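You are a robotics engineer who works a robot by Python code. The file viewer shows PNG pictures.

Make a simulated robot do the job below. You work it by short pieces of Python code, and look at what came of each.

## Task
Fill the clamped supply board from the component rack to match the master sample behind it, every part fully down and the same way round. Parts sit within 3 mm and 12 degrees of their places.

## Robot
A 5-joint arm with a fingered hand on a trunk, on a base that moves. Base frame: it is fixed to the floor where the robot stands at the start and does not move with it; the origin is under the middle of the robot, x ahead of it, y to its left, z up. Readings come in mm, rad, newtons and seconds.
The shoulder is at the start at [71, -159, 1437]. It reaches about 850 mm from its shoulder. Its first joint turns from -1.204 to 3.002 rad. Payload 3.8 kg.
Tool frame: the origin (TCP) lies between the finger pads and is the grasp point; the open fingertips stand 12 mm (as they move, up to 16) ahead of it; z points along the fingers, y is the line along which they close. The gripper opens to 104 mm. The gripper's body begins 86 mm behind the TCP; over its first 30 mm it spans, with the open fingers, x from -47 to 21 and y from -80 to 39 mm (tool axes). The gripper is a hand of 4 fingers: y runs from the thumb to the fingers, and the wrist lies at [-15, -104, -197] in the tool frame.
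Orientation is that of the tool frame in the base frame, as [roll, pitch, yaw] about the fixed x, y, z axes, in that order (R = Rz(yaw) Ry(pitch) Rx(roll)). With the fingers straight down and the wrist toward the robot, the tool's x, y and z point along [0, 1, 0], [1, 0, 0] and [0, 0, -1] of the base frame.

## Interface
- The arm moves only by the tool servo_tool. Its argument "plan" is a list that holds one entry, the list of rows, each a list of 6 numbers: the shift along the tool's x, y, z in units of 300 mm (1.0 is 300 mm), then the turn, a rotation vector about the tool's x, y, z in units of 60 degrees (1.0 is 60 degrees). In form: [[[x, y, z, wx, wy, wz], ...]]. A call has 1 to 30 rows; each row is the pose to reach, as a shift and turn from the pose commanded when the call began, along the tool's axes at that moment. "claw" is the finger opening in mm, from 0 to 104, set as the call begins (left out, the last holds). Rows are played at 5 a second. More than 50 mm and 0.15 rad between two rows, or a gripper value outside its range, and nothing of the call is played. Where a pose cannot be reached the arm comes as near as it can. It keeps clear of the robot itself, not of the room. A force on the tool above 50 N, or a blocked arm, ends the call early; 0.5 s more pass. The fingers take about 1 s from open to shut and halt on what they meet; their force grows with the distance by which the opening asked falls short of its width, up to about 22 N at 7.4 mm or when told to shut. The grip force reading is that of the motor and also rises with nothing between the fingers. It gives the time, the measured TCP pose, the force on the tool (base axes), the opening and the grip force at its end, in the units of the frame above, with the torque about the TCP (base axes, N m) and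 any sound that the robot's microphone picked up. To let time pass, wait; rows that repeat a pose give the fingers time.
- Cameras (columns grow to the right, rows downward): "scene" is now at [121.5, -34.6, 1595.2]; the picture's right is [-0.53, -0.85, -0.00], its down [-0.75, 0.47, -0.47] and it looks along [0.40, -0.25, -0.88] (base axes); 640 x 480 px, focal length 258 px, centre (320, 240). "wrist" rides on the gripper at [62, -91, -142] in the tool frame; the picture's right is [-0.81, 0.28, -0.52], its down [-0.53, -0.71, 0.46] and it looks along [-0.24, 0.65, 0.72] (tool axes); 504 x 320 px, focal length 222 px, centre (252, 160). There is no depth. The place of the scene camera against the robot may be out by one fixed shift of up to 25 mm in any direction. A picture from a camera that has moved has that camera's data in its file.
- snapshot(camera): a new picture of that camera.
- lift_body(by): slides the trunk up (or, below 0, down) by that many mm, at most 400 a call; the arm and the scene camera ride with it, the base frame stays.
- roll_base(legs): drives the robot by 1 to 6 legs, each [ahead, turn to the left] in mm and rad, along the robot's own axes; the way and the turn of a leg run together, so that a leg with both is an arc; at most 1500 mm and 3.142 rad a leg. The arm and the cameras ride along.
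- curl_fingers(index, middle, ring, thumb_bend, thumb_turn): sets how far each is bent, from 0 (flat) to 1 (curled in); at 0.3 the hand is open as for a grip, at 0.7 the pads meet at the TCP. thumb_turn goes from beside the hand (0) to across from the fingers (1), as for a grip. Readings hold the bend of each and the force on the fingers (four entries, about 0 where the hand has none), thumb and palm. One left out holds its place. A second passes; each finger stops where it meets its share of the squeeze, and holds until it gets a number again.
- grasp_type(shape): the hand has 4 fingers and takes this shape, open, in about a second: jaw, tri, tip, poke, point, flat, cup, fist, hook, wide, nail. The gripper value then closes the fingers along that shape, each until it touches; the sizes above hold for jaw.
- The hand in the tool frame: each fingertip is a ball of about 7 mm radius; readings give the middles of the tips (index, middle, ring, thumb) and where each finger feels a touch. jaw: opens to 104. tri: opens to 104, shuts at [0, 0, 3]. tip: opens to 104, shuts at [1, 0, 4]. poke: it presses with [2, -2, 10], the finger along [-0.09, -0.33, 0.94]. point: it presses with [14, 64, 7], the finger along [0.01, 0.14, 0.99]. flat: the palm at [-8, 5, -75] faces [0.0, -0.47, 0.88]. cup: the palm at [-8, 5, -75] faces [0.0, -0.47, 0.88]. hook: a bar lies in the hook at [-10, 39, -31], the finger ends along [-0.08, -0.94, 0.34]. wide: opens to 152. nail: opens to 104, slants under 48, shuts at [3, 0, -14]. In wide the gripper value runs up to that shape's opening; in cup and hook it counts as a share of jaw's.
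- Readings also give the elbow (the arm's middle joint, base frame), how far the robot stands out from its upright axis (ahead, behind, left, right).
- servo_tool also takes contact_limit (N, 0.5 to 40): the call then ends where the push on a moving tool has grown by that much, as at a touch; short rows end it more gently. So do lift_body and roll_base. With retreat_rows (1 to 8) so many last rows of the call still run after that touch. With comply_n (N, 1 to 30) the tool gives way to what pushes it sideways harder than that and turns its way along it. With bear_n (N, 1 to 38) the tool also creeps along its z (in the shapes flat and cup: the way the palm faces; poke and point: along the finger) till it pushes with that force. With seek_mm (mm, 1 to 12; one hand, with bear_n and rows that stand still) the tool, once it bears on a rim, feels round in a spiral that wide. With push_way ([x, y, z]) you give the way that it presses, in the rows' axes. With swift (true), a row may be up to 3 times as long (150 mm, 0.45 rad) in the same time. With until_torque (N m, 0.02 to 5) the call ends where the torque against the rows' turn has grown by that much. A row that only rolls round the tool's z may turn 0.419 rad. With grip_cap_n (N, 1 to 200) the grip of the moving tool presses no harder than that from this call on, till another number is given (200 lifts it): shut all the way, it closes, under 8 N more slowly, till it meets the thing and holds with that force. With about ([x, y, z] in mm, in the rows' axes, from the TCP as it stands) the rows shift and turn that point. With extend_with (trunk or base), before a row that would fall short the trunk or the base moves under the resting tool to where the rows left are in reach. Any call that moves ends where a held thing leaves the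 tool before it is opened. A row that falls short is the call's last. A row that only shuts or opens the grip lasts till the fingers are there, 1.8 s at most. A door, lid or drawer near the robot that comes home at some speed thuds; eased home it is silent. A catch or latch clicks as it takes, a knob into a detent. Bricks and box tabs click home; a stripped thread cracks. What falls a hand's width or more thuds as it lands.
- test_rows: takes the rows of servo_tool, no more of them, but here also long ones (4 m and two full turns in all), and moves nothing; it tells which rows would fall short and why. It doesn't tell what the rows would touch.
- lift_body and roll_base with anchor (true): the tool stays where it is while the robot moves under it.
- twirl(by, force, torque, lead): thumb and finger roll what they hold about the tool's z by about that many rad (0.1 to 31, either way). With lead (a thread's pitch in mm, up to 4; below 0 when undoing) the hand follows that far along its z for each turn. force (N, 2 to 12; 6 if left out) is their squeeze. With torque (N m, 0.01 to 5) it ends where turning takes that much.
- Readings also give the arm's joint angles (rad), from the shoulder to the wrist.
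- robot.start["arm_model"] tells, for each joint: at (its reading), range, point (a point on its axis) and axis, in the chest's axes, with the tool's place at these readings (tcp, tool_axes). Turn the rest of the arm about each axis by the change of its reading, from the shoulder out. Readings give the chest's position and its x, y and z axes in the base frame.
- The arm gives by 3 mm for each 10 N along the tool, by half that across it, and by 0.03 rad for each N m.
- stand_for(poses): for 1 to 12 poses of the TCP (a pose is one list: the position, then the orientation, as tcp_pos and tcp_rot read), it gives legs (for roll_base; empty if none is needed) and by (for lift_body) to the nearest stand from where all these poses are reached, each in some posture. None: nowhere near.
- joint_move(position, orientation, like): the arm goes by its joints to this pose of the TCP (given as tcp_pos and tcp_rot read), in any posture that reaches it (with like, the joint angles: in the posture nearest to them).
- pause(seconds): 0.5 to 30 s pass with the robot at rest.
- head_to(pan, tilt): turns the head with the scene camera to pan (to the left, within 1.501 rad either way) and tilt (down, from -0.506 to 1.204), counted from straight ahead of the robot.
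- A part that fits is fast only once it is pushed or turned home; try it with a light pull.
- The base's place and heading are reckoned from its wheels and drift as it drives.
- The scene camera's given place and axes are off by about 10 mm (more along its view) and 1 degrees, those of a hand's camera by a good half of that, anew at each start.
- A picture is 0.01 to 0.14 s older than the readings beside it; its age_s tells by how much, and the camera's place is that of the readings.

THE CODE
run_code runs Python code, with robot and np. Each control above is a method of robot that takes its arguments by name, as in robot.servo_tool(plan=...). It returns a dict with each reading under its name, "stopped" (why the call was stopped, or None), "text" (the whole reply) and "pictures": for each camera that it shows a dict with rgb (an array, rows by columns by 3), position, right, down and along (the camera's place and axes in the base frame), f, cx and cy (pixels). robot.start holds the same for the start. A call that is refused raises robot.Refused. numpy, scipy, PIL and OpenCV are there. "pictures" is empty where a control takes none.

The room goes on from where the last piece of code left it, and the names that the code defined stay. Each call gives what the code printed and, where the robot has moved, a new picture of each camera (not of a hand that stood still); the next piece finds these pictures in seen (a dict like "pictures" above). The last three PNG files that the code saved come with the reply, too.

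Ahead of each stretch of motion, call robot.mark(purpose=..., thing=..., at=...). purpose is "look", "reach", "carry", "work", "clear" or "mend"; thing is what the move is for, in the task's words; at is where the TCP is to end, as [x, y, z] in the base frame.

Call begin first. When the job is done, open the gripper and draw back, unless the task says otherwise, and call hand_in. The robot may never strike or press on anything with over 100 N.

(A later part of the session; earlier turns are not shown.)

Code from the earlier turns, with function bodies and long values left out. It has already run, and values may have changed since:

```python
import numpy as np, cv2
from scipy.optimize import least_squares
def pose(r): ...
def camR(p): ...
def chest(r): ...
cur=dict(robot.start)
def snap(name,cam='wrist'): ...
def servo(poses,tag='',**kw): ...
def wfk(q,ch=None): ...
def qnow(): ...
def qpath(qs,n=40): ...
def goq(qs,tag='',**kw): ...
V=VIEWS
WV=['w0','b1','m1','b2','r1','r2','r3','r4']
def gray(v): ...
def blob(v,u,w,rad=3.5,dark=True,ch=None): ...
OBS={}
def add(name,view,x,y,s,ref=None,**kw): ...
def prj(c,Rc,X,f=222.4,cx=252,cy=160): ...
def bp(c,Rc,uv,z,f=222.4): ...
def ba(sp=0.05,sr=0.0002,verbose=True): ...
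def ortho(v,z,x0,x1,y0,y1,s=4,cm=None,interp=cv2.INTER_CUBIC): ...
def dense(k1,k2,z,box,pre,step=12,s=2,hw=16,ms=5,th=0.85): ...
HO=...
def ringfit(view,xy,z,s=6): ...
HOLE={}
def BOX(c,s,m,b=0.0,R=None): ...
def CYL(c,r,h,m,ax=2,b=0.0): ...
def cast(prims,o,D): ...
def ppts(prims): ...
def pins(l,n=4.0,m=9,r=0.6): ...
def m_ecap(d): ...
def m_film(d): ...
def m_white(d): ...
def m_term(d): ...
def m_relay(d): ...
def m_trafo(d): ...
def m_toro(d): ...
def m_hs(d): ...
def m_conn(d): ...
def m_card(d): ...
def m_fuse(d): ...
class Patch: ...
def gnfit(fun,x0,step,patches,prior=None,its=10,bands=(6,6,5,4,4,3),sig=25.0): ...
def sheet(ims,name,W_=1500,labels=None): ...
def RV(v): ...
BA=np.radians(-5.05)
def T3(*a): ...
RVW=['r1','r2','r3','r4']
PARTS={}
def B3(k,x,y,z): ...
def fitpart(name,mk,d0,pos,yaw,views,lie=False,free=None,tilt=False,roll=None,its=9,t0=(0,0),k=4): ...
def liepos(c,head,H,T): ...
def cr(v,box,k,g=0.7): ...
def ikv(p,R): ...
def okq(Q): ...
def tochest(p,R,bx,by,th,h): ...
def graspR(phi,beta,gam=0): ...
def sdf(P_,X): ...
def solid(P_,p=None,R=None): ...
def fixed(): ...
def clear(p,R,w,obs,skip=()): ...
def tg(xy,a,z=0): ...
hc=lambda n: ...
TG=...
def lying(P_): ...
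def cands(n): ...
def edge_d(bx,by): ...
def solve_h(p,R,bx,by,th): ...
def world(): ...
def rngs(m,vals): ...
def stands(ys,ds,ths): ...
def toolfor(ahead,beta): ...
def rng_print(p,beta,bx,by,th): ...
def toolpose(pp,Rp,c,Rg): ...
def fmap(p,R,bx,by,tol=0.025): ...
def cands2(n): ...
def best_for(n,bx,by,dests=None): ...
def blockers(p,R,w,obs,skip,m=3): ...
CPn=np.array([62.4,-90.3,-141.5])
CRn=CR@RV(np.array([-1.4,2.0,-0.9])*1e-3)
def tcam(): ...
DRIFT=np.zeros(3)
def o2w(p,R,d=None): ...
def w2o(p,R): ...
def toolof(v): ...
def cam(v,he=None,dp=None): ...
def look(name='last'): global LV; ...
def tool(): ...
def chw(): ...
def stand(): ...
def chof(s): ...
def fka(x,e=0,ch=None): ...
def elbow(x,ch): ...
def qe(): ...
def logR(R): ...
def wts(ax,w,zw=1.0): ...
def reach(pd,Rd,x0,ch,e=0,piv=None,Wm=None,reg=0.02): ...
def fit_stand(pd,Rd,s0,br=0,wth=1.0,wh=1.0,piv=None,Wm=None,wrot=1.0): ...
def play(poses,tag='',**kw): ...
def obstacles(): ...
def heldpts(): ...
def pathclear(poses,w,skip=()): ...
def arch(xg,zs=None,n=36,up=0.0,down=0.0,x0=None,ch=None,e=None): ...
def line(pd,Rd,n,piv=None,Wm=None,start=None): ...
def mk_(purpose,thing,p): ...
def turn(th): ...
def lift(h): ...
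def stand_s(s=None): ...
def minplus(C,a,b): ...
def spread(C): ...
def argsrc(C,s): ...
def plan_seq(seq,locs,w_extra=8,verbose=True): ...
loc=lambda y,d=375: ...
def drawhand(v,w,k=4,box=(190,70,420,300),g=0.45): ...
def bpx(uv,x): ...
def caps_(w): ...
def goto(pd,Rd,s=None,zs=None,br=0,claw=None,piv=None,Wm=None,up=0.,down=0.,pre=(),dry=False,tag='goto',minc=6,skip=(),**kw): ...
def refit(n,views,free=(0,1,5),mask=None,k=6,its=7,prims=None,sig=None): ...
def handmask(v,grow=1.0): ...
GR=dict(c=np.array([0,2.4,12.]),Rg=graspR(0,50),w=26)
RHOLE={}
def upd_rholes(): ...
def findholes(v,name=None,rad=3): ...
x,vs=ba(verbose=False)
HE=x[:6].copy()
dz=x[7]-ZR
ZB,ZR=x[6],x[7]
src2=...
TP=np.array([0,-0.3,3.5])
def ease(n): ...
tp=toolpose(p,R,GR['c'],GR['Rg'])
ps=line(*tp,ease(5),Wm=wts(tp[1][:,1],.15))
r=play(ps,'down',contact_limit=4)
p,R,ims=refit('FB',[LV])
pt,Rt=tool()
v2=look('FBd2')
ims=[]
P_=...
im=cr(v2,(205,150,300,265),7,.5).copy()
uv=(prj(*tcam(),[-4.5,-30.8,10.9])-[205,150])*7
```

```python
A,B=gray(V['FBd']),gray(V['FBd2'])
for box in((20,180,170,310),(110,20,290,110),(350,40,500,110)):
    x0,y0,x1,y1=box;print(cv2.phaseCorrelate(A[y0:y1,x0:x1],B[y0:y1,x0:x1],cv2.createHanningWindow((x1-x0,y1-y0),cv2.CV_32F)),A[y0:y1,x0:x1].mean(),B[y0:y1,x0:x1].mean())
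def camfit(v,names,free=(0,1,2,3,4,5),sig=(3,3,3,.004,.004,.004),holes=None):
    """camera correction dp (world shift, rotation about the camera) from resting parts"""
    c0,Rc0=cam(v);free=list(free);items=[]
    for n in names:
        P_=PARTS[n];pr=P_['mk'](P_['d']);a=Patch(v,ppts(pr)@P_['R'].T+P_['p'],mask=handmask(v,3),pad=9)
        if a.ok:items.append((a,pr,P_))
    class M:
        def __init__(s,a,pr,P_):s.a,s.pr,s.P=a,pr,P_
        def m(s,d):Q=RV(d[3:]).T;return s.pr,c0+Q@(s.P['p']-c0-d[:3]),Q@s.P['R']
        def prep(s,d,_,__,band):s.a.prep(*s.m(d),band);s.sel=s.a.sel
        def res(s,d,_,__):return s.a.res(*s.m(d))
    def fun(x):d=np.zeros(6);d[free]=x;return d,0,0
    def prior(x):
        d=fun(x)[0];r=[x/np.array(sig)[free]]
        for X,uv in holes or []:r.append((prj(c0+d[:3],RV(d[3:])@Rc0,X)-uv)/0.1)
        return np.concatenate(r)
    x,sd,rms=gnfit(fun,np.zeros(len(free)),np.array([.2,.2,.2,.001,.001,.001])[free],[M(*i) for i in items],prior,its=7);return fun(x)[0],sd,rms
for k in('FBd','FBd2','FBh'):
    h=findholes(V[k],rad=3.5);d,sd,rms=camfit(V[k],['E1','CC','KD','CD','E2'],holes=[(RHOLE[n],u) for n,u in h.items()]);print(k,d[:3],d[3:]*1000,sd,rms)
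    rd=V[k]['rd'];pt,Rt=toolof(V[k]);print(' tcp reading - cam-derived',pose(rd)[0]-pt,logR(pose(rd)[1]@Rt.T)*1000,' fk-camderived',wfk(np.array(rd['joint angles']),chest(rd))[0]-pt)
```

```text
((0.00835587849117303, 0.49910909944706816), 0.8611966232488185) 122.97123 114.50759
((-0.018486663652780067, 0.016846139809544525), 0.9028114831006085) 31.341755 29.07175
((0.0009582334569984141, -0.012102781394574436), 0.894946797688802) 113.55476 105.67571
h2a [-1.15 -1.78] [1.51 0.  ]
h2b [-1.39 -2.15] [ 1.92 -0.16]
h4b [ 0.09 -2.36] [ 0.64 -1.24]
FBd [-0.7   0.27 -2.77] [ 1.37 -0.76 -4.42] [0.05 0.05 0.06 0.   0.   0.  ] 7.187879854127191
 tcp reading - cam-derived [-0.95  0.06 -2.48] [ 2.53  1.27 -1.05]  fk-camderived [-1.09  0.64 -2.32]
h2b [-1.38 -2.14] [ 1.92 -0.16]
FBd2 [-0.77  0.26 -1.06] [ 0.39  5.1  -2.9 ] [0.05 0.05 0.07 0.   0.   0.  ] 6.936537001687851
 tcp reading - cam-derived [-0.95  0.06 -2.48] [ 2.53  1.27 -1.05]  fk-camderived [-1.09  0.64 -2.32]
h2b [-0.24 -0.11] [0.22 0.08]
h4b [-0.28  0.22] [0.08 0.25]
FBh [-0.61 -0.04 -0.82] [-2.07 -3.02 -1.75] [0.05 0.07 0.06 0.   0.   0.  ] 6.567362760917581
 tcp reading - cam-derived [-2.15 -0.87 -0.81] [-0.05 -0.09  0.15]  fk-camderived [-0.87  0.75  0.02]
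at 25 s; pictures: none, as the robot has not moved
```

```python
for nm,w_ in(('reply',r['pictures'].get('wrist')),('seen',seen.get('wrist')),('snap1',V['FBd']),('snap2',V['FBd2']),('snap3',look())):
    if w_ is not None:print(nm,w_['position'],w_['along'].round(4)*1000,w_.get('age_s'),cv2.phaseCorrelate(gray(w_)[180:310,20:170],B[180:310,20:170],cv2.createHanningWindow((150,130),cv2.CV_32F))[0])
print(r['text'])
for k in WV+['FBh','FBd']:
    rd=V[k]['rd'];pt,Rt=toolof(V[k]);print(k,pose(rd)[0]-pt,logR(pose(rd)[1]@Rt.T)*1000,' fk',wfk(np.array(rd['joint angles']),chest(rd))[0]-pt)
```

```text
seen [ 424.1 -239.   989. ] [ 534.5 -453.4 -713.3] 0.037 (-0.004144230374251379, 0.5000947194861851)
snap1 [ 424.1 -239.   989. ] [ 534.5 -453.4 -713.3] 0.037 (0.00835587849117303, 0.49910909944706816)
snap2 [ 424.1 -239.   989. ] [ 534.5 -453.4 -713.3] 0.037 (0.0, 0.5)
snap3 [ 424.1 -239.   989. ] [ 534.5 -453.4 -713.3] 0.037 (0.06277793867782577, 0.5290754707530851)
time_s: 25.3
tcp_pos: [501.5, -300.7, 837.8]
tcp_rot: [-3.138, -0.693, 0.461]
contact_force: [0.9, -0.9, 2.1]
ft_torque: [0.05, 0.03, 0.03]
gripper_width: 42.6
grip_force: 0.0
shape: tip
bend: [0.54, 0.93, 0.95, 0.54, 1.0]
finger forces: [0.1, 0.1, 0.0, 0.0, 1.9, 0.0]
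fingertips: [[-0.1, 27.7, 4.0], [-9.2, -4.0, -46.4], [-25.1, -6.8, -55.2], [0.7, -27.7, 3.2]]
touch: [-, -, -, [-4.5, -30.8, 10.9]]
joint angles: [-0.122, 0.538, 0.0, 2.129, 0.0, -1.211, 1.644]
elbow: [66.2, -333.3, 903.4]
joints allow a turn about the tool's z of: [0.175, -0.524]
trunk travel left (down, up): [-650.0, 290.0]
robot x, y, heading: [-1.1, 12.3, -0.001]
stands out: [526.0, 272.0, 309.0, 415.0]
chest position: [0.3, 11.2, 1197.5]
chest axes: [[1.0, 0.0001, 0.0003], [-0.0001, 1.0, 0.0001], [-0.0003, -0.0001, 1.0]]
head pan, tilt: [-0.56, 1.079]
stopped in row 5: the force on the tool changed by as much as was asked; the commanded pose now lies on the row's line, as far along as the tool got
w0 [-0.4   0.31 -0.46] [-2.39  0.29 -0.98]  fk [ 1.85 -1.    1.09]
b1 [-0.03 -0.72 -0.17] [ 0.21 -1.06 -1.06]  fk [ 1.13 -1.83  0.89]
m1 [ 0.2  -0.82  0.77] [-0.93 -0.15  0.31]  fk [-0.63 -1.69  0.14]
b2 [-1.22  0.43 -1.26] [-0.19 -0.38 -0.79]  fk [ 0.74 -1.85 -0.16]
r1 [ 0.62 -1.74  0.51] [-0.04 -0.61  0.12]  fk [ 0.54 -1.09  0.25]
r2 [-1.45  0.11  1.07] [ 1.44 -1.11  0.88]  fk [ 0.36 -1.18  0.23]
r3 [-1.54  0.44  0.06] [-0.15  1.46  0.07]  fk [-0.64  0.24  0.09]
r4 [-0.9  -0.44  0.66] [-0.13  1.55  1.71]  fk [ 1.68 -0.53  1.5 ]
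FBh [-2.15 -0.87 -0.81] [-0.05 -0.09  0.15]  fk [-0.87  0.75  0.02]
FBd [-0.95  0.06 -2.48] [ 2.53  1.27 -1.05]  fk [-1.09  0.64 -2.32]
at 25 s; pictures: none, as the robot has not moved
```

```python
def ba2(sp=0.3,sr=0.0005,ff=True,zr=None,loose=()):
    names=[n for n in OBS if len(OBS[n])>1];vs=sorted({k for n in names for k in OBS[n]})
    I=[(i,vs.index(k),*uv) for i,n in enumerate(names) for k,uv in OBS[n].items()];I=np.array(I);pi,vi,UV=I[:,0].astype(int),I[:,1].astype(int),I[:,2:]
    isr=np.array([n[0]=='h' for n in names]);SP=np.array([[3 if k in loose else sp] for k in vs])
    def f(x,ret=False):
        he=x[:6];dps=x[10:].reshape(-1,6);C=[cam(V[k],he,dps[i]) for i,k in enumerate(vs)];c=np.array([a for a,b in C])[vi];Rc=np.array([b for a,b in C])[vi]
        n=(UV-[252,160])/(222.4+x[8]);n=n*(1+x[9]*(n*n).sum(1))[:,None];d=np.einsum('nij,nj->ni',Rc,np.c_[n,np.ones(len(n))])
        z=np.where(isr,x[7],x[6])[pi];t=(z-c[:,2])/d[:,2];X=c+d*t[:,None];w=1/t**2*(-d[:,2]/np.linalg.norm(d,axis=1))**2
        M=np.stack([np.bincount(pi,X[:,k]*w)/np.bincount(pi,w) for k in range(3)],1)[pi]
        e=np.einsum('ni,nij->nj',M-c,Rc);r=(e[:,:2]/e[:,2:]-n)*222.4
        if ret:return r
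        return np.r_[r.ravel()/.2,he[:3]/6,he[3:]/.012,(dps[:,:3]/SP).ravel(),(dps[:,3:]/sr).ravel(),x[8]/(5 if ff else .001),x[9]/(.05 if ff else 1e-5),0 if zr is None else (x[7]-zr)/.02]
    s=least_squares(f,np.r_[HE,ZB,ZR,0,0,np.zeros(6*len(vs))],loss='soft_l1',x_scale='jac');x=s.x;sd=np.sqrt(np.diag(np.linalg.inv(s.jac.T@s.jac)))
    print('he',x[:3],x[3:6]*1e3,'z',x[6:8],'df,k',x[8],x[9]*100,'sd',sd[[0,1,2,6,7,8]],'cost',round(s.cost,1),'rms',np.sqrt((f(x,True)**2).mean()).round(3));return x,vs
for sp,sr in((.05,.0002),(.3,.0005),(.9,.001)):
    ba2(sp,sr,False);x,vs=ba2(sp,sr,True);ba2(sp,sr,True,826.4)
print(vs,x[10:].reshape(-1,6)*[1,1,1,1e3,1e3,1e3])
```

```text
he [ 1.3   2.11 -2.7 ] [-6.36  4.54 -6.39] z [799.02 823.8 ] df,k 1.7588390465233473e-06 -1.6831827572137062e-05 sd [0.17 0.18 0.39 0.28 0.44 0.  ] cost 174.5 rms 0.123
he [ 1.25  2.1  -3.11] [-6.26  4.71 -6.41] z [799.11 823.8 ] df,k 0.21795732586162583 -0.0742093759803763 sd [0.18 0.19 0.64 0.31 0.51 0.27] cost 173.7 rms 0.123
he [ 1.64  2.3  -5.51] [-5.62  2.85 -6.89] z [800.33 826.4 ] df,k 0.6019826388750776 -0.016404299251160378 sd [0.17 0.18 0.43 0.19 0.02 0.26] cost 184.2 rms 0.123
he [ 1.52  2.14 -3.62] [-6.1   3.06 -6.01] z [799.39 825.18] df,k 3.2361100297950176e-06 5.3831964714667965e-06 sd [0.32 0.32 0.76 0.66 0.84 0.  ] cost 124.0 rms 0.108
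he [ 1.44  2.13 -4.54] [-5.95  3.3  -6.  ] z [799.6  825.52] df,k 0.5157699809543371 -0.04934593042738822 sd [0.33 0.32 1.1  0.66 0.86 0.46] cost 123.3 rms 0.108
he [ 1.52  2.16 -5.37] [-5.83  3.05 -6.07] z [800.13 826.4 ] df,k 0.6327162235262449 -0.04958551324139868 sd [0.33 0.31 0.73 0.41 0.02 0.45] cost 123.9 rms 0.108
he [ 1.56  2.13 -3.49] [-5.92  2.65 -5.69] z [799.36 825.3 ] df,k 3.208776524235487e-06 7.227967290027035e-06 sd [0.69 0.68 1.4  1.43 1.48 0.  ] cost 112.0 rms 0.107
he [ 1.42  2.13 -4.81] [-5.52  2.94 -5.57] z [799.57 825.8 ] df,k 0.838038960471414 -0.0736796836303185 sd [0.7  0.67 1.7  1.41 1.49 0.61] cost 110.9 rms 0.106
he [ 1.53  2.1  -5.35] [-5.46  2.86 -5.64] z [800.08 826.4 ] df,k 0.8838512785221567 -0.07566017189117846 sd [0.65 0.67 1.04 0.65 0.02 0.6 ] cost 111.0 rms 0.106
['FBh', 'b1', 'b2', 'm1', 'r1', 'r2', 'r3', 'r4', 'w0'] [[-0.01  0.23  0.03 -0.01  0.37 -0.17]
 [ 0.02 -0.73 -0.46  0.32 -0.69 -0.62]
 [ 0.06  0.15 -0.89  0.36  0.33 -0.13]
 [-0.31  0.4  -0.16 -0.15 -0.24 -0.03]
 [ 0.24  0.29  0.19  0.17 -0.2  -0.3 ]
 [-0.29 -0.3   0.07 -0.09  0.08 -0.  ]
 [-0.44  0.4   0.02  0.11  0.12 -0.01]
 [ 0.39 -0.27  0.87 -0.29 -0.18  0.05]
 [ 0.32 -0.28  0.29 -0.73 -0.11  1.9 ]]
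at 25 s; pictures: none, as the robot has not moved
```

```python
x,vs=ba2(.6,.0008,False,826.1)
oldZB,oldZR=ZB,ZR;oldcam={k:cam(V[k]) for k in('b1','b2')}
HE=x[:6].copy();ZB,ZR=x[6],x[7]
for k,d in zip(vs,x[10:].reshape(-1,6)):V[k]['dp']=d.copy()
src=r'''
def cam(v,he=None,dp=None):
    he=HE if he is None else he;dp=v.get('dp') if dp is None else dp
    Rc=camR(v);c=np.array(v['position'],float)+Rc@he[:3];Rc=Rc@RV(he[3:6]);c,Rc=o2w(c,Rc,v.get('drift',np.zeros(3)))
    if dp is not None: c=c+dp[:3];Rc=RV(dp[3:])@Rc
    return c,Rc
def toolof(v):
    c,Rc=cam(v);tc,tR=tcam();R=Rc@tR.T;return c-R@tc,R
def look(name='last'):
    global LV
    v=snap(name);v['drift']=DRIFT.copy();LV=v;p,R=toolof(v);p2,R2=o2w(*pose(cur))
    w=.4*logR(R2@R.T);c=cam(v)[0];v['dp']=np.r_[.45*(p2-p)+np.cross(w,c-p),w];return v
def tool():return toolof(LV)
def adddp(v,d):
    o=v.get('dp',np.zeros(6));v['dp']=np.r_[o[:3]+d[:3],logR(RV(d[3:])@RV(o[3:]))]
'''
open('exe3.py','w').write(src);exec(src)
CPn=CPn+np.array([0,0,0.]);upd_rholes()
for n,l in HO.items():
    for i in range(len(l)):
        vw='b2' if l[i][0]<520 else 'b1';xy=bp(*cam(V[vw]),prj(*oldcam[vw],np.r_[HOLE[n][i],oldZB]),ZB)[:2];HOLE[n][i]=ringfit(vw,xy,ZB)
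print({n:h.mean(0).round(1).tolist() for n,h in HOLE.items()})
d=HOLE['C1'].mean(0)-HOLE['C4'].mean(0);print(np.degrees(np.arctan2(d[1],d[0]))-90,prj(*tcam(),np.array([[0.2,57.8,2.1],[0.2,-59.7,2.4]]))*4.5)
for n,P_ in PARTS.items():
    P_['p'][2]+=ZR-oldZR
for n,P_ in PARTS.items():
    vw=[V[k] for k in RVW+['FBh']]
    if n in('CA','CC'):p,R,_=refit(n,vw,free=(0,1,3,4,5),its=6)
    else:p,R,_=refit(n,vw,free=(0,1,5) if n not in('WA','CN') else (0,1),its=6)
    P_.update(p=p,R=R)
```

```text
he [ 1.68  2.14 -4.23] [-5.97  2.64 -5.91] z [800.01 826.1 ] df,k 3.6458607197998198e-06 8.510411484966304e-06 sd [0.47 0.5  0.53 0.53 0.02 0.  ] cost 114.9 rms 0.107
{'C1': [541.5, -460.4], 'C2': [536.8, -513.2], 'C3': [532.0, -565.9], 'C4': [527.5, -618.9], 'HS': [519.3, -674.5], 'EA': [486.5, -445.5], 'R1': [482.7, -488.3], 'FB': [479.3, -528.2], 'R2': [475.7, -568.1], 'W1': [472.5, -605.0], 'TO': [468.9, -644.5], 'FY': [465.3, -684.0], 'CN': [429.8, -437.5], 'TR': [435.0, -481.2], 'EB': [435.2, -526.4], 'RL': [430.4, -579.9], 'W2': [426.7, -622.4], 'TB': [408.1, -672.8]}
-5.059122135022946 [[1200.5   671.99]
 [1007.4  1233.1 ]]
CA refit [-2.69  0.64 -0.15 -0.61 -1.69] sd [0.07 0.05 0.12 0.17 0.36] rms 4.4
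CB refit [-2.32  0.65  2.24] sd [0.02 0.03 0.15] rms 5.6
CD refit [-2.08  1.97 -1.01] sd [0.03 0.03 0.33] rms 5.3
CC refit [-0.8   1.14 -0.43 -1.09  0.07] sd [0.03 0.03 0.05 0.06 0.1 ] rms 6.5
RL refit [-2.15  0.81  0.13] sd [0.02 0.01 0.09] rms 5.4
TR refit [-2.34  0.6  -0.17] sd [0.03 0.04 0.17] rms 5.3
TO refit [-2.12  1.06 -0.01] sd [0.08 0.04 0.17] rms 6.9
HS refit [-2.35  0.78  0.04] sd [0.03 0.03 0.13] rms 6.8
CN refit [-0.83 -0.37] sd [0.05 0.06] rms 7.8
WA refit [-1.16 -0.04] sd [0.1  0.11] rms 7.0
FB refit [-1.12  1.33  0.3 ] sd [0.06 0.07 0.26] rms 5.0
FY refit [-0.64  2.   -0.11] sd [0.09 0.09 0.3 ] rms 4.4
RA refit [-1.22  0.33  0.15] sd [0.1  0.08 0.33] rms 4.7
RB refit [-0.92  0.16 -0.03] sd [0.05 0.07 0.23] rms 4.8
TB refit [-0.94  1.68  0.03] sd [0.06 0.06 0.25] rms 4.6
WB refit [-1.08  2.04  0.15] sd [0.05 0.05 0.22] rms 4.4
E1 refit [-1.12  1.29  0.03] sd [0.06 0.06 0.21] rms 4.3
E2 refit [-1.89  1.98 -0.12] sd [0.07 0.06 0.18] rms 5.2
FU refit [-1.08  0.44 -0.04] sd [0.12 0.11 0.38] rms 4.0
KD refit [-1.83  1.7   0.3 ] sd [0.03 0.04 0.1 ] rms 8.4
at 25 s; pictures: none, as the robot has not moved
```

```python
def findholes(v,name=None,rad=3.2,pr=False,tol=3.5):
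    out={};m=handmask(v,6);g=gray(v)
    for n,X in RHOLE.items():
        uv=prj(*cam(v),X)
        if not(6<uv[0]<498 and 6<uv[1]<314) or m[int(uv[1]),int(uv[0])] or ((X-cam(v)[0])@cam(v)[1])[2]<30:continue
        try:u=np.array(blob(v,*uv,rad=rad))
        except Exception:continue
        if not np.isfinite(u).all() or not(6<u[0]<498 and 6<u[1]<314):continue
        w_=g[int(u[1])-5:int(u[1])+6,int(u[0])-5:int(u[0])+6];bg=np.median(w_);rim=np.r_[w_[0],w_[-1],w_[:,0],w_[:,-1]]
        if np.linalg.norm(u-uv)<tol and bg-g[int(u[1]),int(u[0])]>22 and np.percentile(rim,15)>.8*bg:out[n]=u
    if pr:print({n:(u-prj(*cam(v),RHOLE[n])).round(1).tolist() for n,u in out.items()})
    if name:
        for n,u in out.items():OBS[n][name]=tuple(u)
    return out
def regrack(v,names,sig=(3,3,3,.0015,.0015,.0015)):
    h=findholes(v);d,sd,rms=camfit(v,names,sig=sig,holes=[(RHOLE[n],u) for n,u in h.items()]);adddp(v,d);print('reg',d[:3],d[3:]*1000,'rms',round(rms,1),end=' ');findholes(v,pr=True)
look('FBd');regrack(LV,['E1','CC','KD','CD','E2'])
P_=PARTS['FB'];p,R,ims=refit('FB',[LV]);pt,Rt=tool();print(pt,cur['tcp_pos'])
for t in(0,3):print(R.T@(pt+Rt@cur['fingertips'][t]-p))
print('touch z',(pt+Rt@np.array([-4.5,-30.8,10.9]))[2],ZR);sheet(ims,'a.png')
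```

```text
reg [-0.51  0.64 -1.98] [-0.34 -3.15 -1.97] rms 7.0 {'h2b': [0.4, -0.1], 'h4b': [0.2, -0.1]}
FB refit [-0.04  0.72  1.7 ] sd [0.11 0.12 0.5 ] rms 5.8
[ 501.86 -300.31  837.46] [501.5, -300.7, 837.8]
[28.82  2.61 11.23]
[-26.55   3.83   9.47]
touch z 826.19331701179 826.099770364925
at 25 s; pictures: a.png
```

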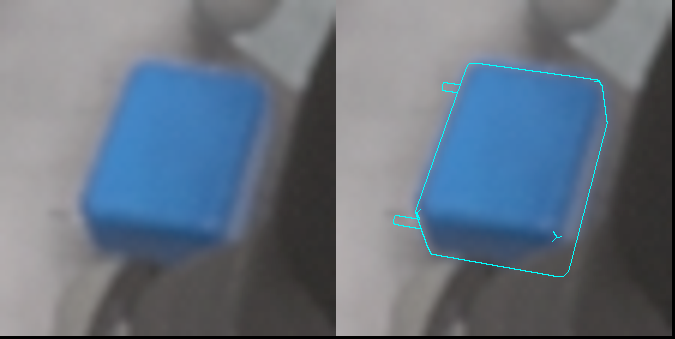

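```python
P_.update(p=p,R=R);pt,Rt=tool()
sh=R@np.array([-1.0,0.3,2.6])
ps=line(pt+sh,Rt,[.7,1],Wm=wts(Rt[:,1],.15));r=play(ps,'shift');print(cur['finger forces'],cur['tcp_pos'])
r=play([tool()],'close',claw=0,grip_cap_n=14);print(cur['finger forces'],cur['fingertips'],cur.get('touch'),cur['tcp_pos']);V['FBg']=LV
regrack(LV,['E1','CC','KD','CD','E2']);p,R,ims=refit('FB',[LV],free=range(6),sig=[3,3,.5,.05,.05,.1]);pt,Rt=tool()
for t in(0,3):print(R.T@(pt+Rt@cur['fingertips'][t]-p))
sheet(ims,'a.png')
```

```text
[shift] t 26.0 rows 2 stop None tcp [ 499.1 -301.5  838.3] err [-0.  -0.8  0.6] [-0.1  0.3 -0. ] F [1.6, 0.4, 1.2] w 43.3 g 0.0 h 1197.6 {'touch': [None, None, None, [-4.6, -32.2, 11.0]], "joints allow a turn about the tool's z of": [0.175, -0.698]}
[0.0, 0.0, 0.1, 0.0, 2.2, 0.1] [498.6, -301.7, 838.9]
[close] t 27.7 rows 1 stop None tcp [ 499.  -302.3  838.2] err [-0.  -0.8 -0.1] [-0.1  0.1  0. ] F [-0.4, -0.5, 1.4] w 24.3 g 6.5 h 1197.5 {'mean force': [0.07, 0.32, 1.76], 'touch': [[0.2, 12.6, 3.8], None, None, [0.1, -15.5, 3.8]], "joints allow a turn about the tool's z of": [0.175, -0.698]}
[5.6, 0.0, 0.0, 0.1, 6.2, 0.1] [[0.5, 18.2, 3.9], [-7.8, -3.6, -50.7], [-25.4, -7.1, -60.3], [0.7, -20.1, 2.8]] [[0.2, 12.6, 3.8], None, None, [0.1, -15.5, 3.8]] [498.6, -302.8, 838.7]
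reg [-0.28  0.48 -0.8 ] [ 0.14 -2.39  0.02] rms 6.9 {'h2b': [0.5, -0.4], 'h4b': [0.2, -0.5]}
FB refit [-0.75 -1.15  0.15 -1.93  9.99  3.22] sd [0.27 0.18 0.34 0.79 0.95 0.59] rms 6.5
[17.81  1.7  13.94]
[-20.4    0.97  11.17]
at 28 s; pictures: scene, wrist, a.png
```

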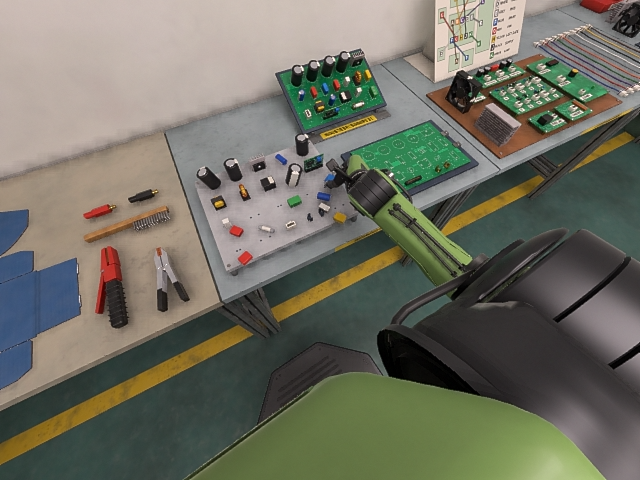

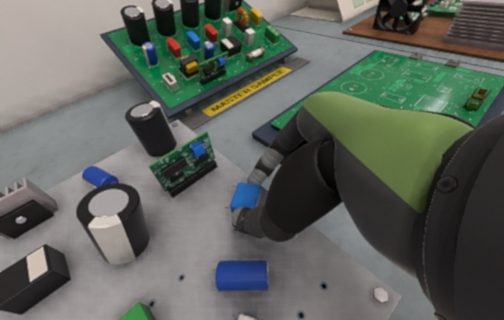

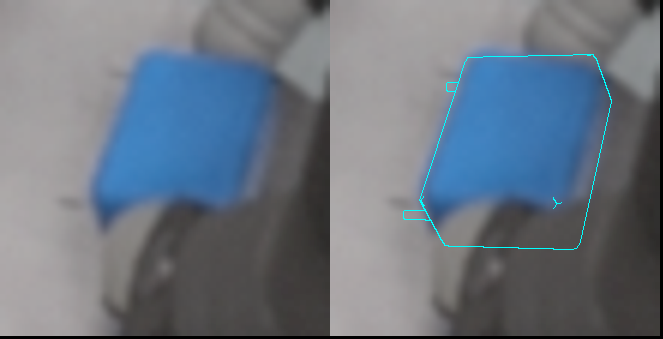

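```python
src=open('vis.py').read()
src=src.replace("def __init__(s,v,pts,cm=None,mask=None,pad=7,ss=3,bg=None):","def __init__(s,v,pts,cm=None,mask=None,pad=7,ss=3,bg=None,extra=None,lw=1.0):")
src=src.replace("s.bg=None if bg is None","s.lw=lw;s.ex=None if extra is None else extra[s.y0:s.y1,s.x0:s.x1].astype(np.float32)\n        s.bg=None if bg is None")
src=src.replace("        if s.bg is not None:F.append(s.bg/100*b)","        if s.bg is not None:F.append(s.bg/100*b)\n        if s.ex is not None:F.append(s.ex*b)")
src=src.replace("r=A@s.co-y\n","r=A@s.co-y;r=r-(1-s.lw)*r.mean(1,keepdims=True)\n")
src=src.replace("def pins(l,n=4.0,m=9,r=0.6)","def pins(l,n=5.0,m=9,r=0.45)")
open('vis.py','w').write(src);exec(src)
for P_ in PARTS.values():P_['mk']=globals()[P_['mk'].__name__]
src=r'''
def avg(v,n=5):
    ims=[v['rgb'].astype(np.float32)]+[robot.snapshot(camera='wrist')['pictures']['wrist']['rgb'].astype(np.float32) for _ in range(n)]
    v['rgb']=np.clip(np.mean(ims,0)+.5,0,255).astype(np.uint8);return v
def fingermasks(v,grow=0.8):
    c,Rc=tcam();t=np.array(v['rd']['fingertips']);w=t[0,1]-t[3,1]-14;S_=caps_(w)[:24].copy();out=[]
    S_[:12,:3]+=(t[0]-S_[0,:3])*np.linspace(1,0,12)[:,None];S_[12:24,:3]+=(t[3]-S_[12,:3])*np.linspace(1,0,12)[:,None]
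    for L,g in((S_[:12],0),(S_[12:],grow)):
        m=np.zeros((320,504),np.uint8)
        for a,b in zip(L[:-1],L[1:]):
            for u in(0,.33,.66,1):
                s=a+(b-a)*u;uv=prj(c,Rc,s[:3]);r=s[3]*222.4/((s[:3]-c)@Rc)[2]+g;cv2.circle(m,(int((uv[0]-.5)*8),int((uv[1]-.5)*8)),int(r*8),1,-1,8,3)
        out.append(m)
    cv2.fillPoly(out[1],[np.array([(264,190),(270,168),(282,150),(300,142),(305,86),(360,90),(465,118),(504,105),(504,320),(418,320),(410,275),(365,250),(335,210),(275,215)])],1)
    return out
def infit(n,v,p0,R0_,sig=(1,1,1,.03,.03,.03),extra=None,lw=.35,k=8,its=8,prims=None,bg=None,piv=None):
    """pose of a held part in the tool frame, from the wrist picture; sig: prior on shift and turn (tool axes)"""
    P_=PARTS[n];pr=prims or P_['mk'](P_['d']);mi,mt=fingermasks(v);piv=TP if piv is None else piv
    ex=np.dstack([cv2.GaussianBlur(mi.astype(np.float32),(0,0),g) for g in(1,3)]+[cv2.GaussianBlur(mt.astype(np.float32),(0,0),3)])
    a=Patch(v,ppts(pr)@R0_.T+p0,cm=tcam(),mask=mt,pad=8,ss=4,extra=ex,lw=lw,bg=bg)
    def fun(x):Q=RV(x[3:]);return pr,piv+Q@(p0-piv)+x[:3],Q@R0_
    def prior(x):return np.r_[x/np.array(sig),extra(*fun(x)[1:]) if extra else []]
    x,sd,rms=gnfit(fun,np.zeros(6),[.15,.15,.15,.01,.01,.01],[a],prior,its=its,bands=(5,5,4,4,3),sig=25*(.5+.5*lw))
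    _,p,R=fun(x);u=np.array([1,1,1,57.3,57.3,57.3]);print(n,'infit',(x*u).round(2),'sd',(sd*u).round(2),'rms',round(rms,1))
    im=a.pic(pr,p,R,k=k,both=True);e=cv2.resize(mt[a.y0:a.y1,a.x0:a.x1],None,fx=k,fy=k,interpolation=cv2.INTER_NEAREST);e=(e!=cv2.erode(e,np.ones((2,2),np.uint8)));im[:,a.w*k:][e]=(255,255,0)
    return p,R,im
'''
open('vis2.py','w').write(src);exec(src)
v=avg(V['FBg'],7);P_=PARTS['FB'];pt,Rt=tool()
p0,R0_=Rt.T@(P_['p']-pt),Rt.T@P_['R']
def onrack(p,R,T=11):
    X=(np.array([[12,-T/2,1],[-12,-T/2,1],[0,-T/2,19]])@R.T+p)@Rt.T+pt;return (X[:,2]-ZR)/.4
p,R,im=infit('FB',v,p0,R0_,sig=(3,3,3,.1,.1,.1),extra=onrack)
t=np.array(cur['fingertips']);print([(R.T@(t[i]-p)).round(2) for i in(0,3)],onrack(p,R)*.4)
p2,R2,im2=infit('FB',v,p0,R0_,sig=(3,3,3,.1,.1,.1));print([(R2.T@(t[i]-p2)).round(2) for i in(0,3)],onrack(p2,R2)*.4)
sheet([im,im2],'a.png')
```

```text
FB infit [-0.05  2.49 -0.33  3.77 -3.15  1.5 ] sd [0.11 0.14 0.18 0.6  0.61 0.4 ] rms 4.8
[array([16.85,  4.08, 13.74]), array([-21.4 ,   2.49,  12.27])] [-1.07  0.54  0.65]
FB infit [-0.48  3.72  1.25  4.9  -4.64  1.01] sd [0.16 0.27 0.38 0.63 0.73 0.44] rms 4.6
[array([15.45,  5.58, 14.77]), array([-22.75,   3.65,  12.54])] [-2.99 -1.1  -0.68]
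at 28 s; pictures: a.png
```

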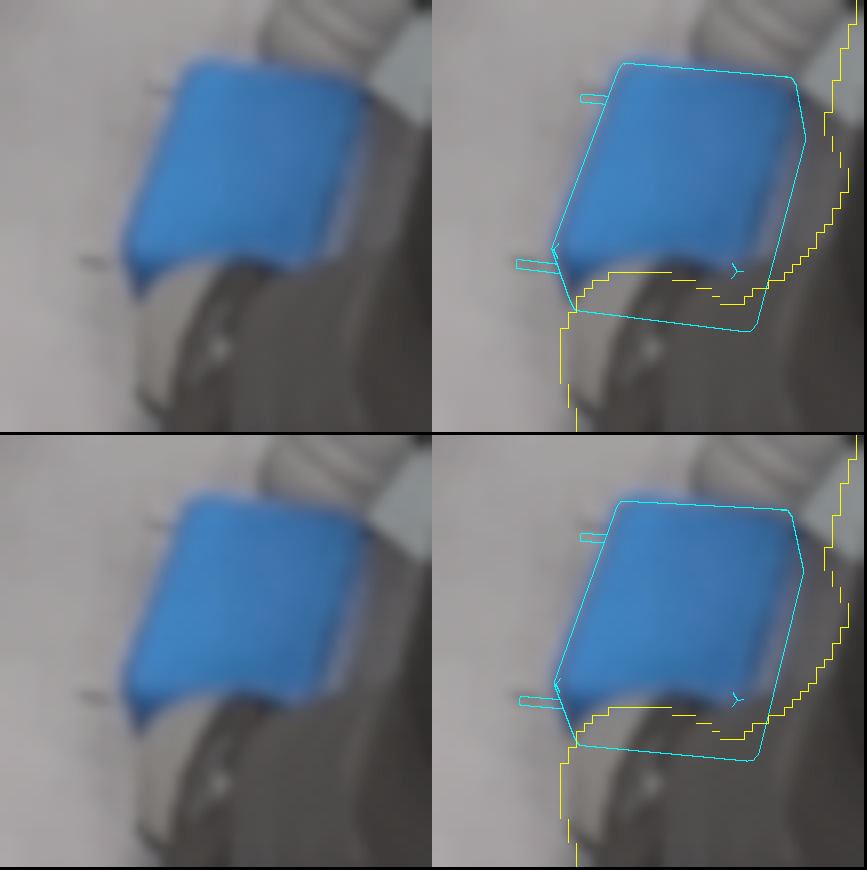

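```python
from scipy.ndimage import map_coordinates
def ballfit(v,t,angs):
    c,Rc=tcam();uv=prj(c,Rc,t);r0=7*222.4/((t-c)@Rc)[2];g=v['rgb'].astype(np.float32);pts=[]
    for a in np.radians(angs):
        rr=np.arange(r0-3,r0+3,.1);d=np.array([np.cos(a),np.sin(a)]);X=uv+rr[:,None]*d-.5
        I=np.stack([map_coordinates(g[:,:,k],[X[:,1],X[:,0]],order=3) for k in range(3)],1);G=np.linalg.norm(np.gradient(I,axis=0),axis=1);pts.append(uv+rr[G.argmax()]*d)
    pts=np.array(pts);s=least_squares(lambda x:np.linalg.norm(pts-x[:2],axis=1)-x[2],np.r_[uv,r0],loss='soft_l1',f_scale=.2);return (s.x[:2]-uv).round(2),round(s.x[2]/r0*7,2),np.abs(s.fun).mean().round(2)
for k in('b1','m1','r1','r3','r4','FBh'):
    t=np.array(V[k]['rd']['fingertips']);print(k,t[0],ballfit(V[k],t[0],np.arange(50,215,10)))
V['FBd']=avg(V['FBd'],0)
P_=PARTS['FB'];p=P_['p'].copy()
ims=fitpart('FBx',lambda d:[BOX((0,0,d[2]/2),d[:3],0,b=d[3])]+pins([(11.25,0),(-11.25,0)],d[4]),[26,11,20,1.5,5],p,np.degrees(np.arctan2(P_['R'][1,0],P_['R'][0,0])),['r1','r2','r4'],lie=True,k=6)
P_=PARTS['RA'];ims+=fitpart('FBx',lambda d:[BOX((0,0,d[2]/2),d[:3],0,b=d[3])]+pins([(11.25,0),(-11.25,0)],d[4]),[26,11,20,1.5,5],P_['p'],33,['r4'],lie=True,k=6,free=[0,2,4])
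PARTS.pop('FBx');sheet(ims,'a.png')
```

```text
b1 [ 0.2 57.8  2.1] (array([ 0.08, -0.19]), np.float64(6.7), np.float64(0.17))
m1 [ 0.2 57.8  2.1] (array([-0.1, -0.7]), np.float64(6.33), np.float64(0.4))
r1 [ 0.2 57.8  2.1] (array([-0.64, -0.16]), np.float64(6.7), np.float64(0.61))
r3 [ 0.2 57.8  2.1] (array([-0.36, -0.71]), np.float64(6.47), np.float64(0.06))
r4 [ 0.2 57.8  2.1] (array([-0.31, -0.83]), np.float64(6.54), np.float64(0.08))
FBh [-0.1 27.7  4. ] (array([-0.  , -0.75]), np.float64(6.67), np.float64(0.05))
FBx p [ 513.  -294.1  831.6] ang [-63.8  -0.    0. ] d [26.4 11.  19.5  1.5  6.3] sd [0.07 0.09 0.08] [0.3 0.1 0.1] rms 4.6
FBx p [485.7 -23.1 831.6] ang [33.6 -0.   0. ] d [25.9 11.  19.7  1.5  4.9] sd [0.1  0.11 0.05] [0.4 0.1 0.1] rms 4.4
at 28 s; pictures: a.png
```

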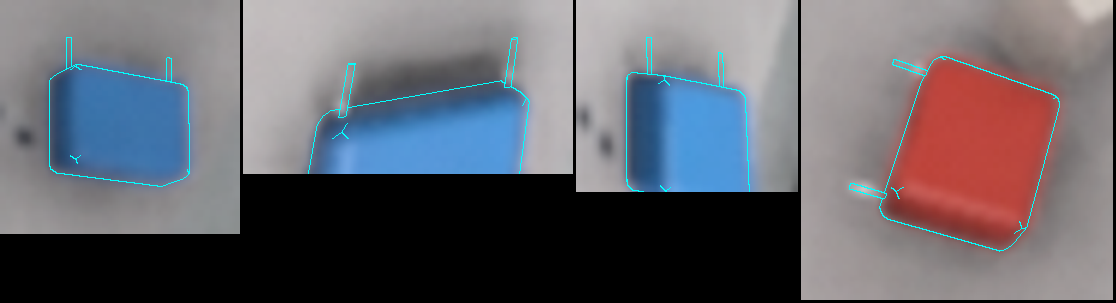

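```python
CPn=CPn+CRn@np.array([0.1,0.7,0])
s_=open('exe2.py').read().replace("seg((0,-y,3),j,7.3,9.5,4)","seg((0,-y,3),j,8.0,9.8,4)");open('exe2.py','w').write(s_);exec(s_)
for n in('FB','FY','RA','RB'):PARTS[n]['d']=np.array([26.2,11,19.7])
def m_film(d): return [BOX((0,0,d[2]/2),d[:3],0,b=1.3)]+pins([(11.25,0),(-11.25,0)])
for n in('FB','FY','RA','RB'):PARTS[n]['mk']=m_film
v=V['FBg'];P_=PARTS['FB'];pt,Rt=tool();p0,R0_=Rt.T@(P_['p']-pt),Rt.T@P_['R'];t=np.array(cur['fingertips'])
def pinch(p,R,c=(0,0,12),ax=0,s=.5):
    return [(R.T@((t[0]+t[3])/2-p))[ax]/s]
for lw in(1,.6):
    p,R,im=infit('FB',v,p0,R0_,sig=(3,3,3,.04,.04,.04),extra=lambda p,R:np.r_[onrack(p,R),pinch(p,R)],lw=lw)
    print([(R.T@(t[i]-p)).round(2) for i in(0,3)],onrack(p,R)*.4)
    if lw==1:im1=im;HELD=dict(n='FB',p=p,R=R)
sheet([im1,im],'a.png',W_=1800)
def placepose(pt_,Rt_,dz=0):
    R=Rt_@HELD['R'].T;return pt_+[0,0,dz]-R@HELD['p'],R
def settg():
    global BA
    BA=np.radians(-5.06);hc=lambda n:HOLE[n].mean(0);o=np.array([-.35,1.15])
    TG.update({'C1':[tg(hc('C1'),0)],'C2':[tg(hc('C2'),0)],'C3':[tg(hc('C3'),0)],'C4':[tg(hc('C4'),0)],'HS':[tg(o+[522,-675.6],0)],'EA':[tg(hc('EA'),180)],'EB':[tg(hc('EB'),90)],
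    **{n:[tg(hc(n),a) for a in(0,180)] for n in('R1','R2','FB','FY','W1','TO','TR')},'W2':[tg(hc('W2'),a) for a in(90,270)],'CN':[tg(hc('CN'),0)],'RL':[tg(o+[431.2,-577.8],0)],'TB':[tg(hc('TB'),0)],'KD':[tg(o+[399.5,-505],0,1)],'FU':[tg(o+[390,-604],a,9) for a in(0,180)]})
settg()
tq=placepose(*TG['FB'][0],3);s,x,er=fit_stand(*tq,stand(),wth=300,wh=.2);print(stand_s(s),x,er,clear(*placepose(*TG['FB'][0]),30,obstacles(),('pcb',)),clear(*placepose(*TG['FB'][0]),30,obstacles()))
```

```text
FB infit [ 0.17  1.78 -0.34 -0.1  -2.2   0.39] sd [0.15 0.19 0.21 0.82 0.86 0.55] rms 6.2
[array([18.06,  3.39, 13.28]), array([-20.25,   4.24,  12.95])] [-0.03  0.01  0.65]
FB infit [ 0.13  1.8  -0.4  -0.11 -2.36  0.6 ] sd [0.14 0.19 0.2  0.75 0.75 0.54] rms 5.0
[array([18.03,  3.42, 13.16]), array([-20.28,   4.19,  12.93])] [-0.08  0.02  0.68]
(0,11,0.0,1132) [ 0.02  0.88  1.87 -1.29  0.07] [0. 0. 0.] (15.3, 'table', 12) (5.3, 'pcb', 12)
at 28 s; pictures: a.png
```

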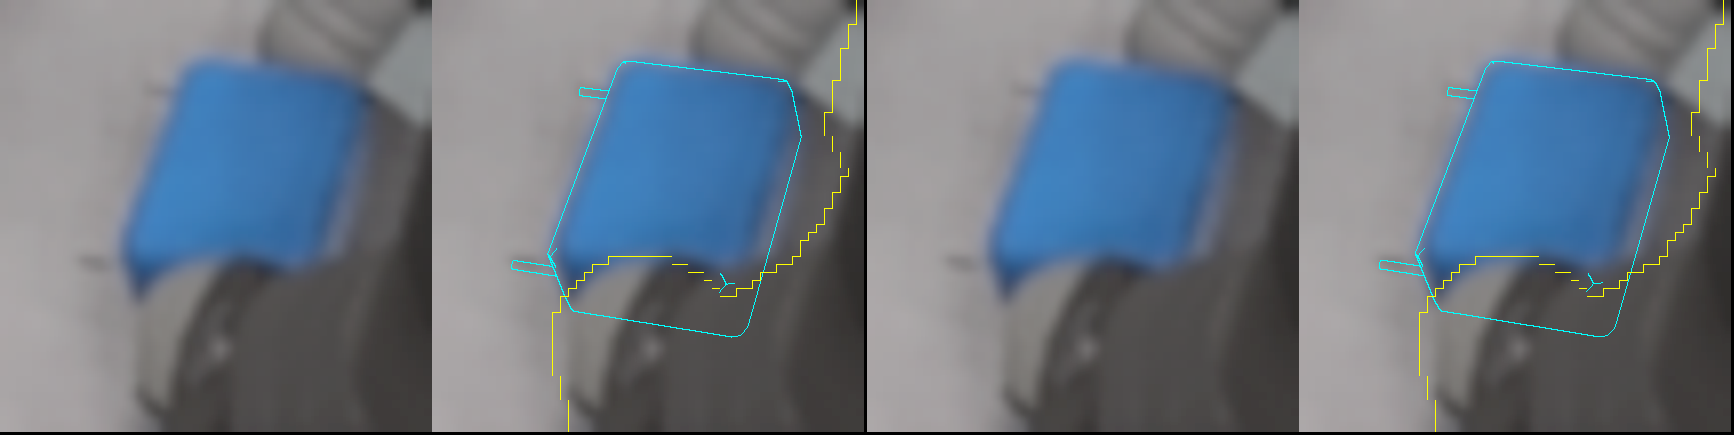

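```python
PIN=np.array([0,0,-5.])
def hpiv():return HELD['p']+HELD['R']@PIN
pt,Rt=tool();pre=line(pt+[0,0,14],Rt,3,Wm=wts(Rt[:,1],.3))
tq=placepose(*TG['FB'][0],17)
mk_('carry','blue film capacitor',placepose(*TG['FB'][0])[0])
goto(*tq,s,zs=900,pre=pre,piv=hpiv(),up=.3,minc=3)
print(cur['finger forces'],cur['fingertips'],cur.get('touch'));V['FBp']=avg(LV)
sheet([cr(LV,(170,130,330,270),7,.8)],'a.png')
```

```text
plan q [ 0.04  0.9   1.9  -1.33  0.07] rot err [-0.8 -0.2 -0.4] rows 18 dh -66 clear {'pcb': (11.9, 44), 'rack': (14.0, 1), 'E1': (20.2, 1)}
[goto] t 31.8 rows 18 stop None tcp [ 477.  -521.6  897.9] err [-2.5  0.4 -0.5] [ 0.1  0.4 -0.5] F [1.0, 0.4, -0.7] w 22.8 g 6.1 h 1197.5 {'touch': [[-0.1, 12.7, 3.9], None, None, [0.6, -13.5, 3.0]], "joints allow a turn about the tool's z of": [0.0, 0.0]}
lift -65.7 None stand (1,11,0.0,1133) tcp [ 477.5 -521.6  833.5]
[5.4, 0.1, 0.1, 0.1, 5.3, 0.1] [[0.5, 18.2, 3.9], [-7.9, -3.1, -58.8], [-24.4, -4.2, -65.7], [0.7, -20.1, 2.8]] [[0.5, 13.4, 3.3], None, None, [1.2, -14.4, 3.6]]
at 33 s; pictures: scene, wrist, a.png
```

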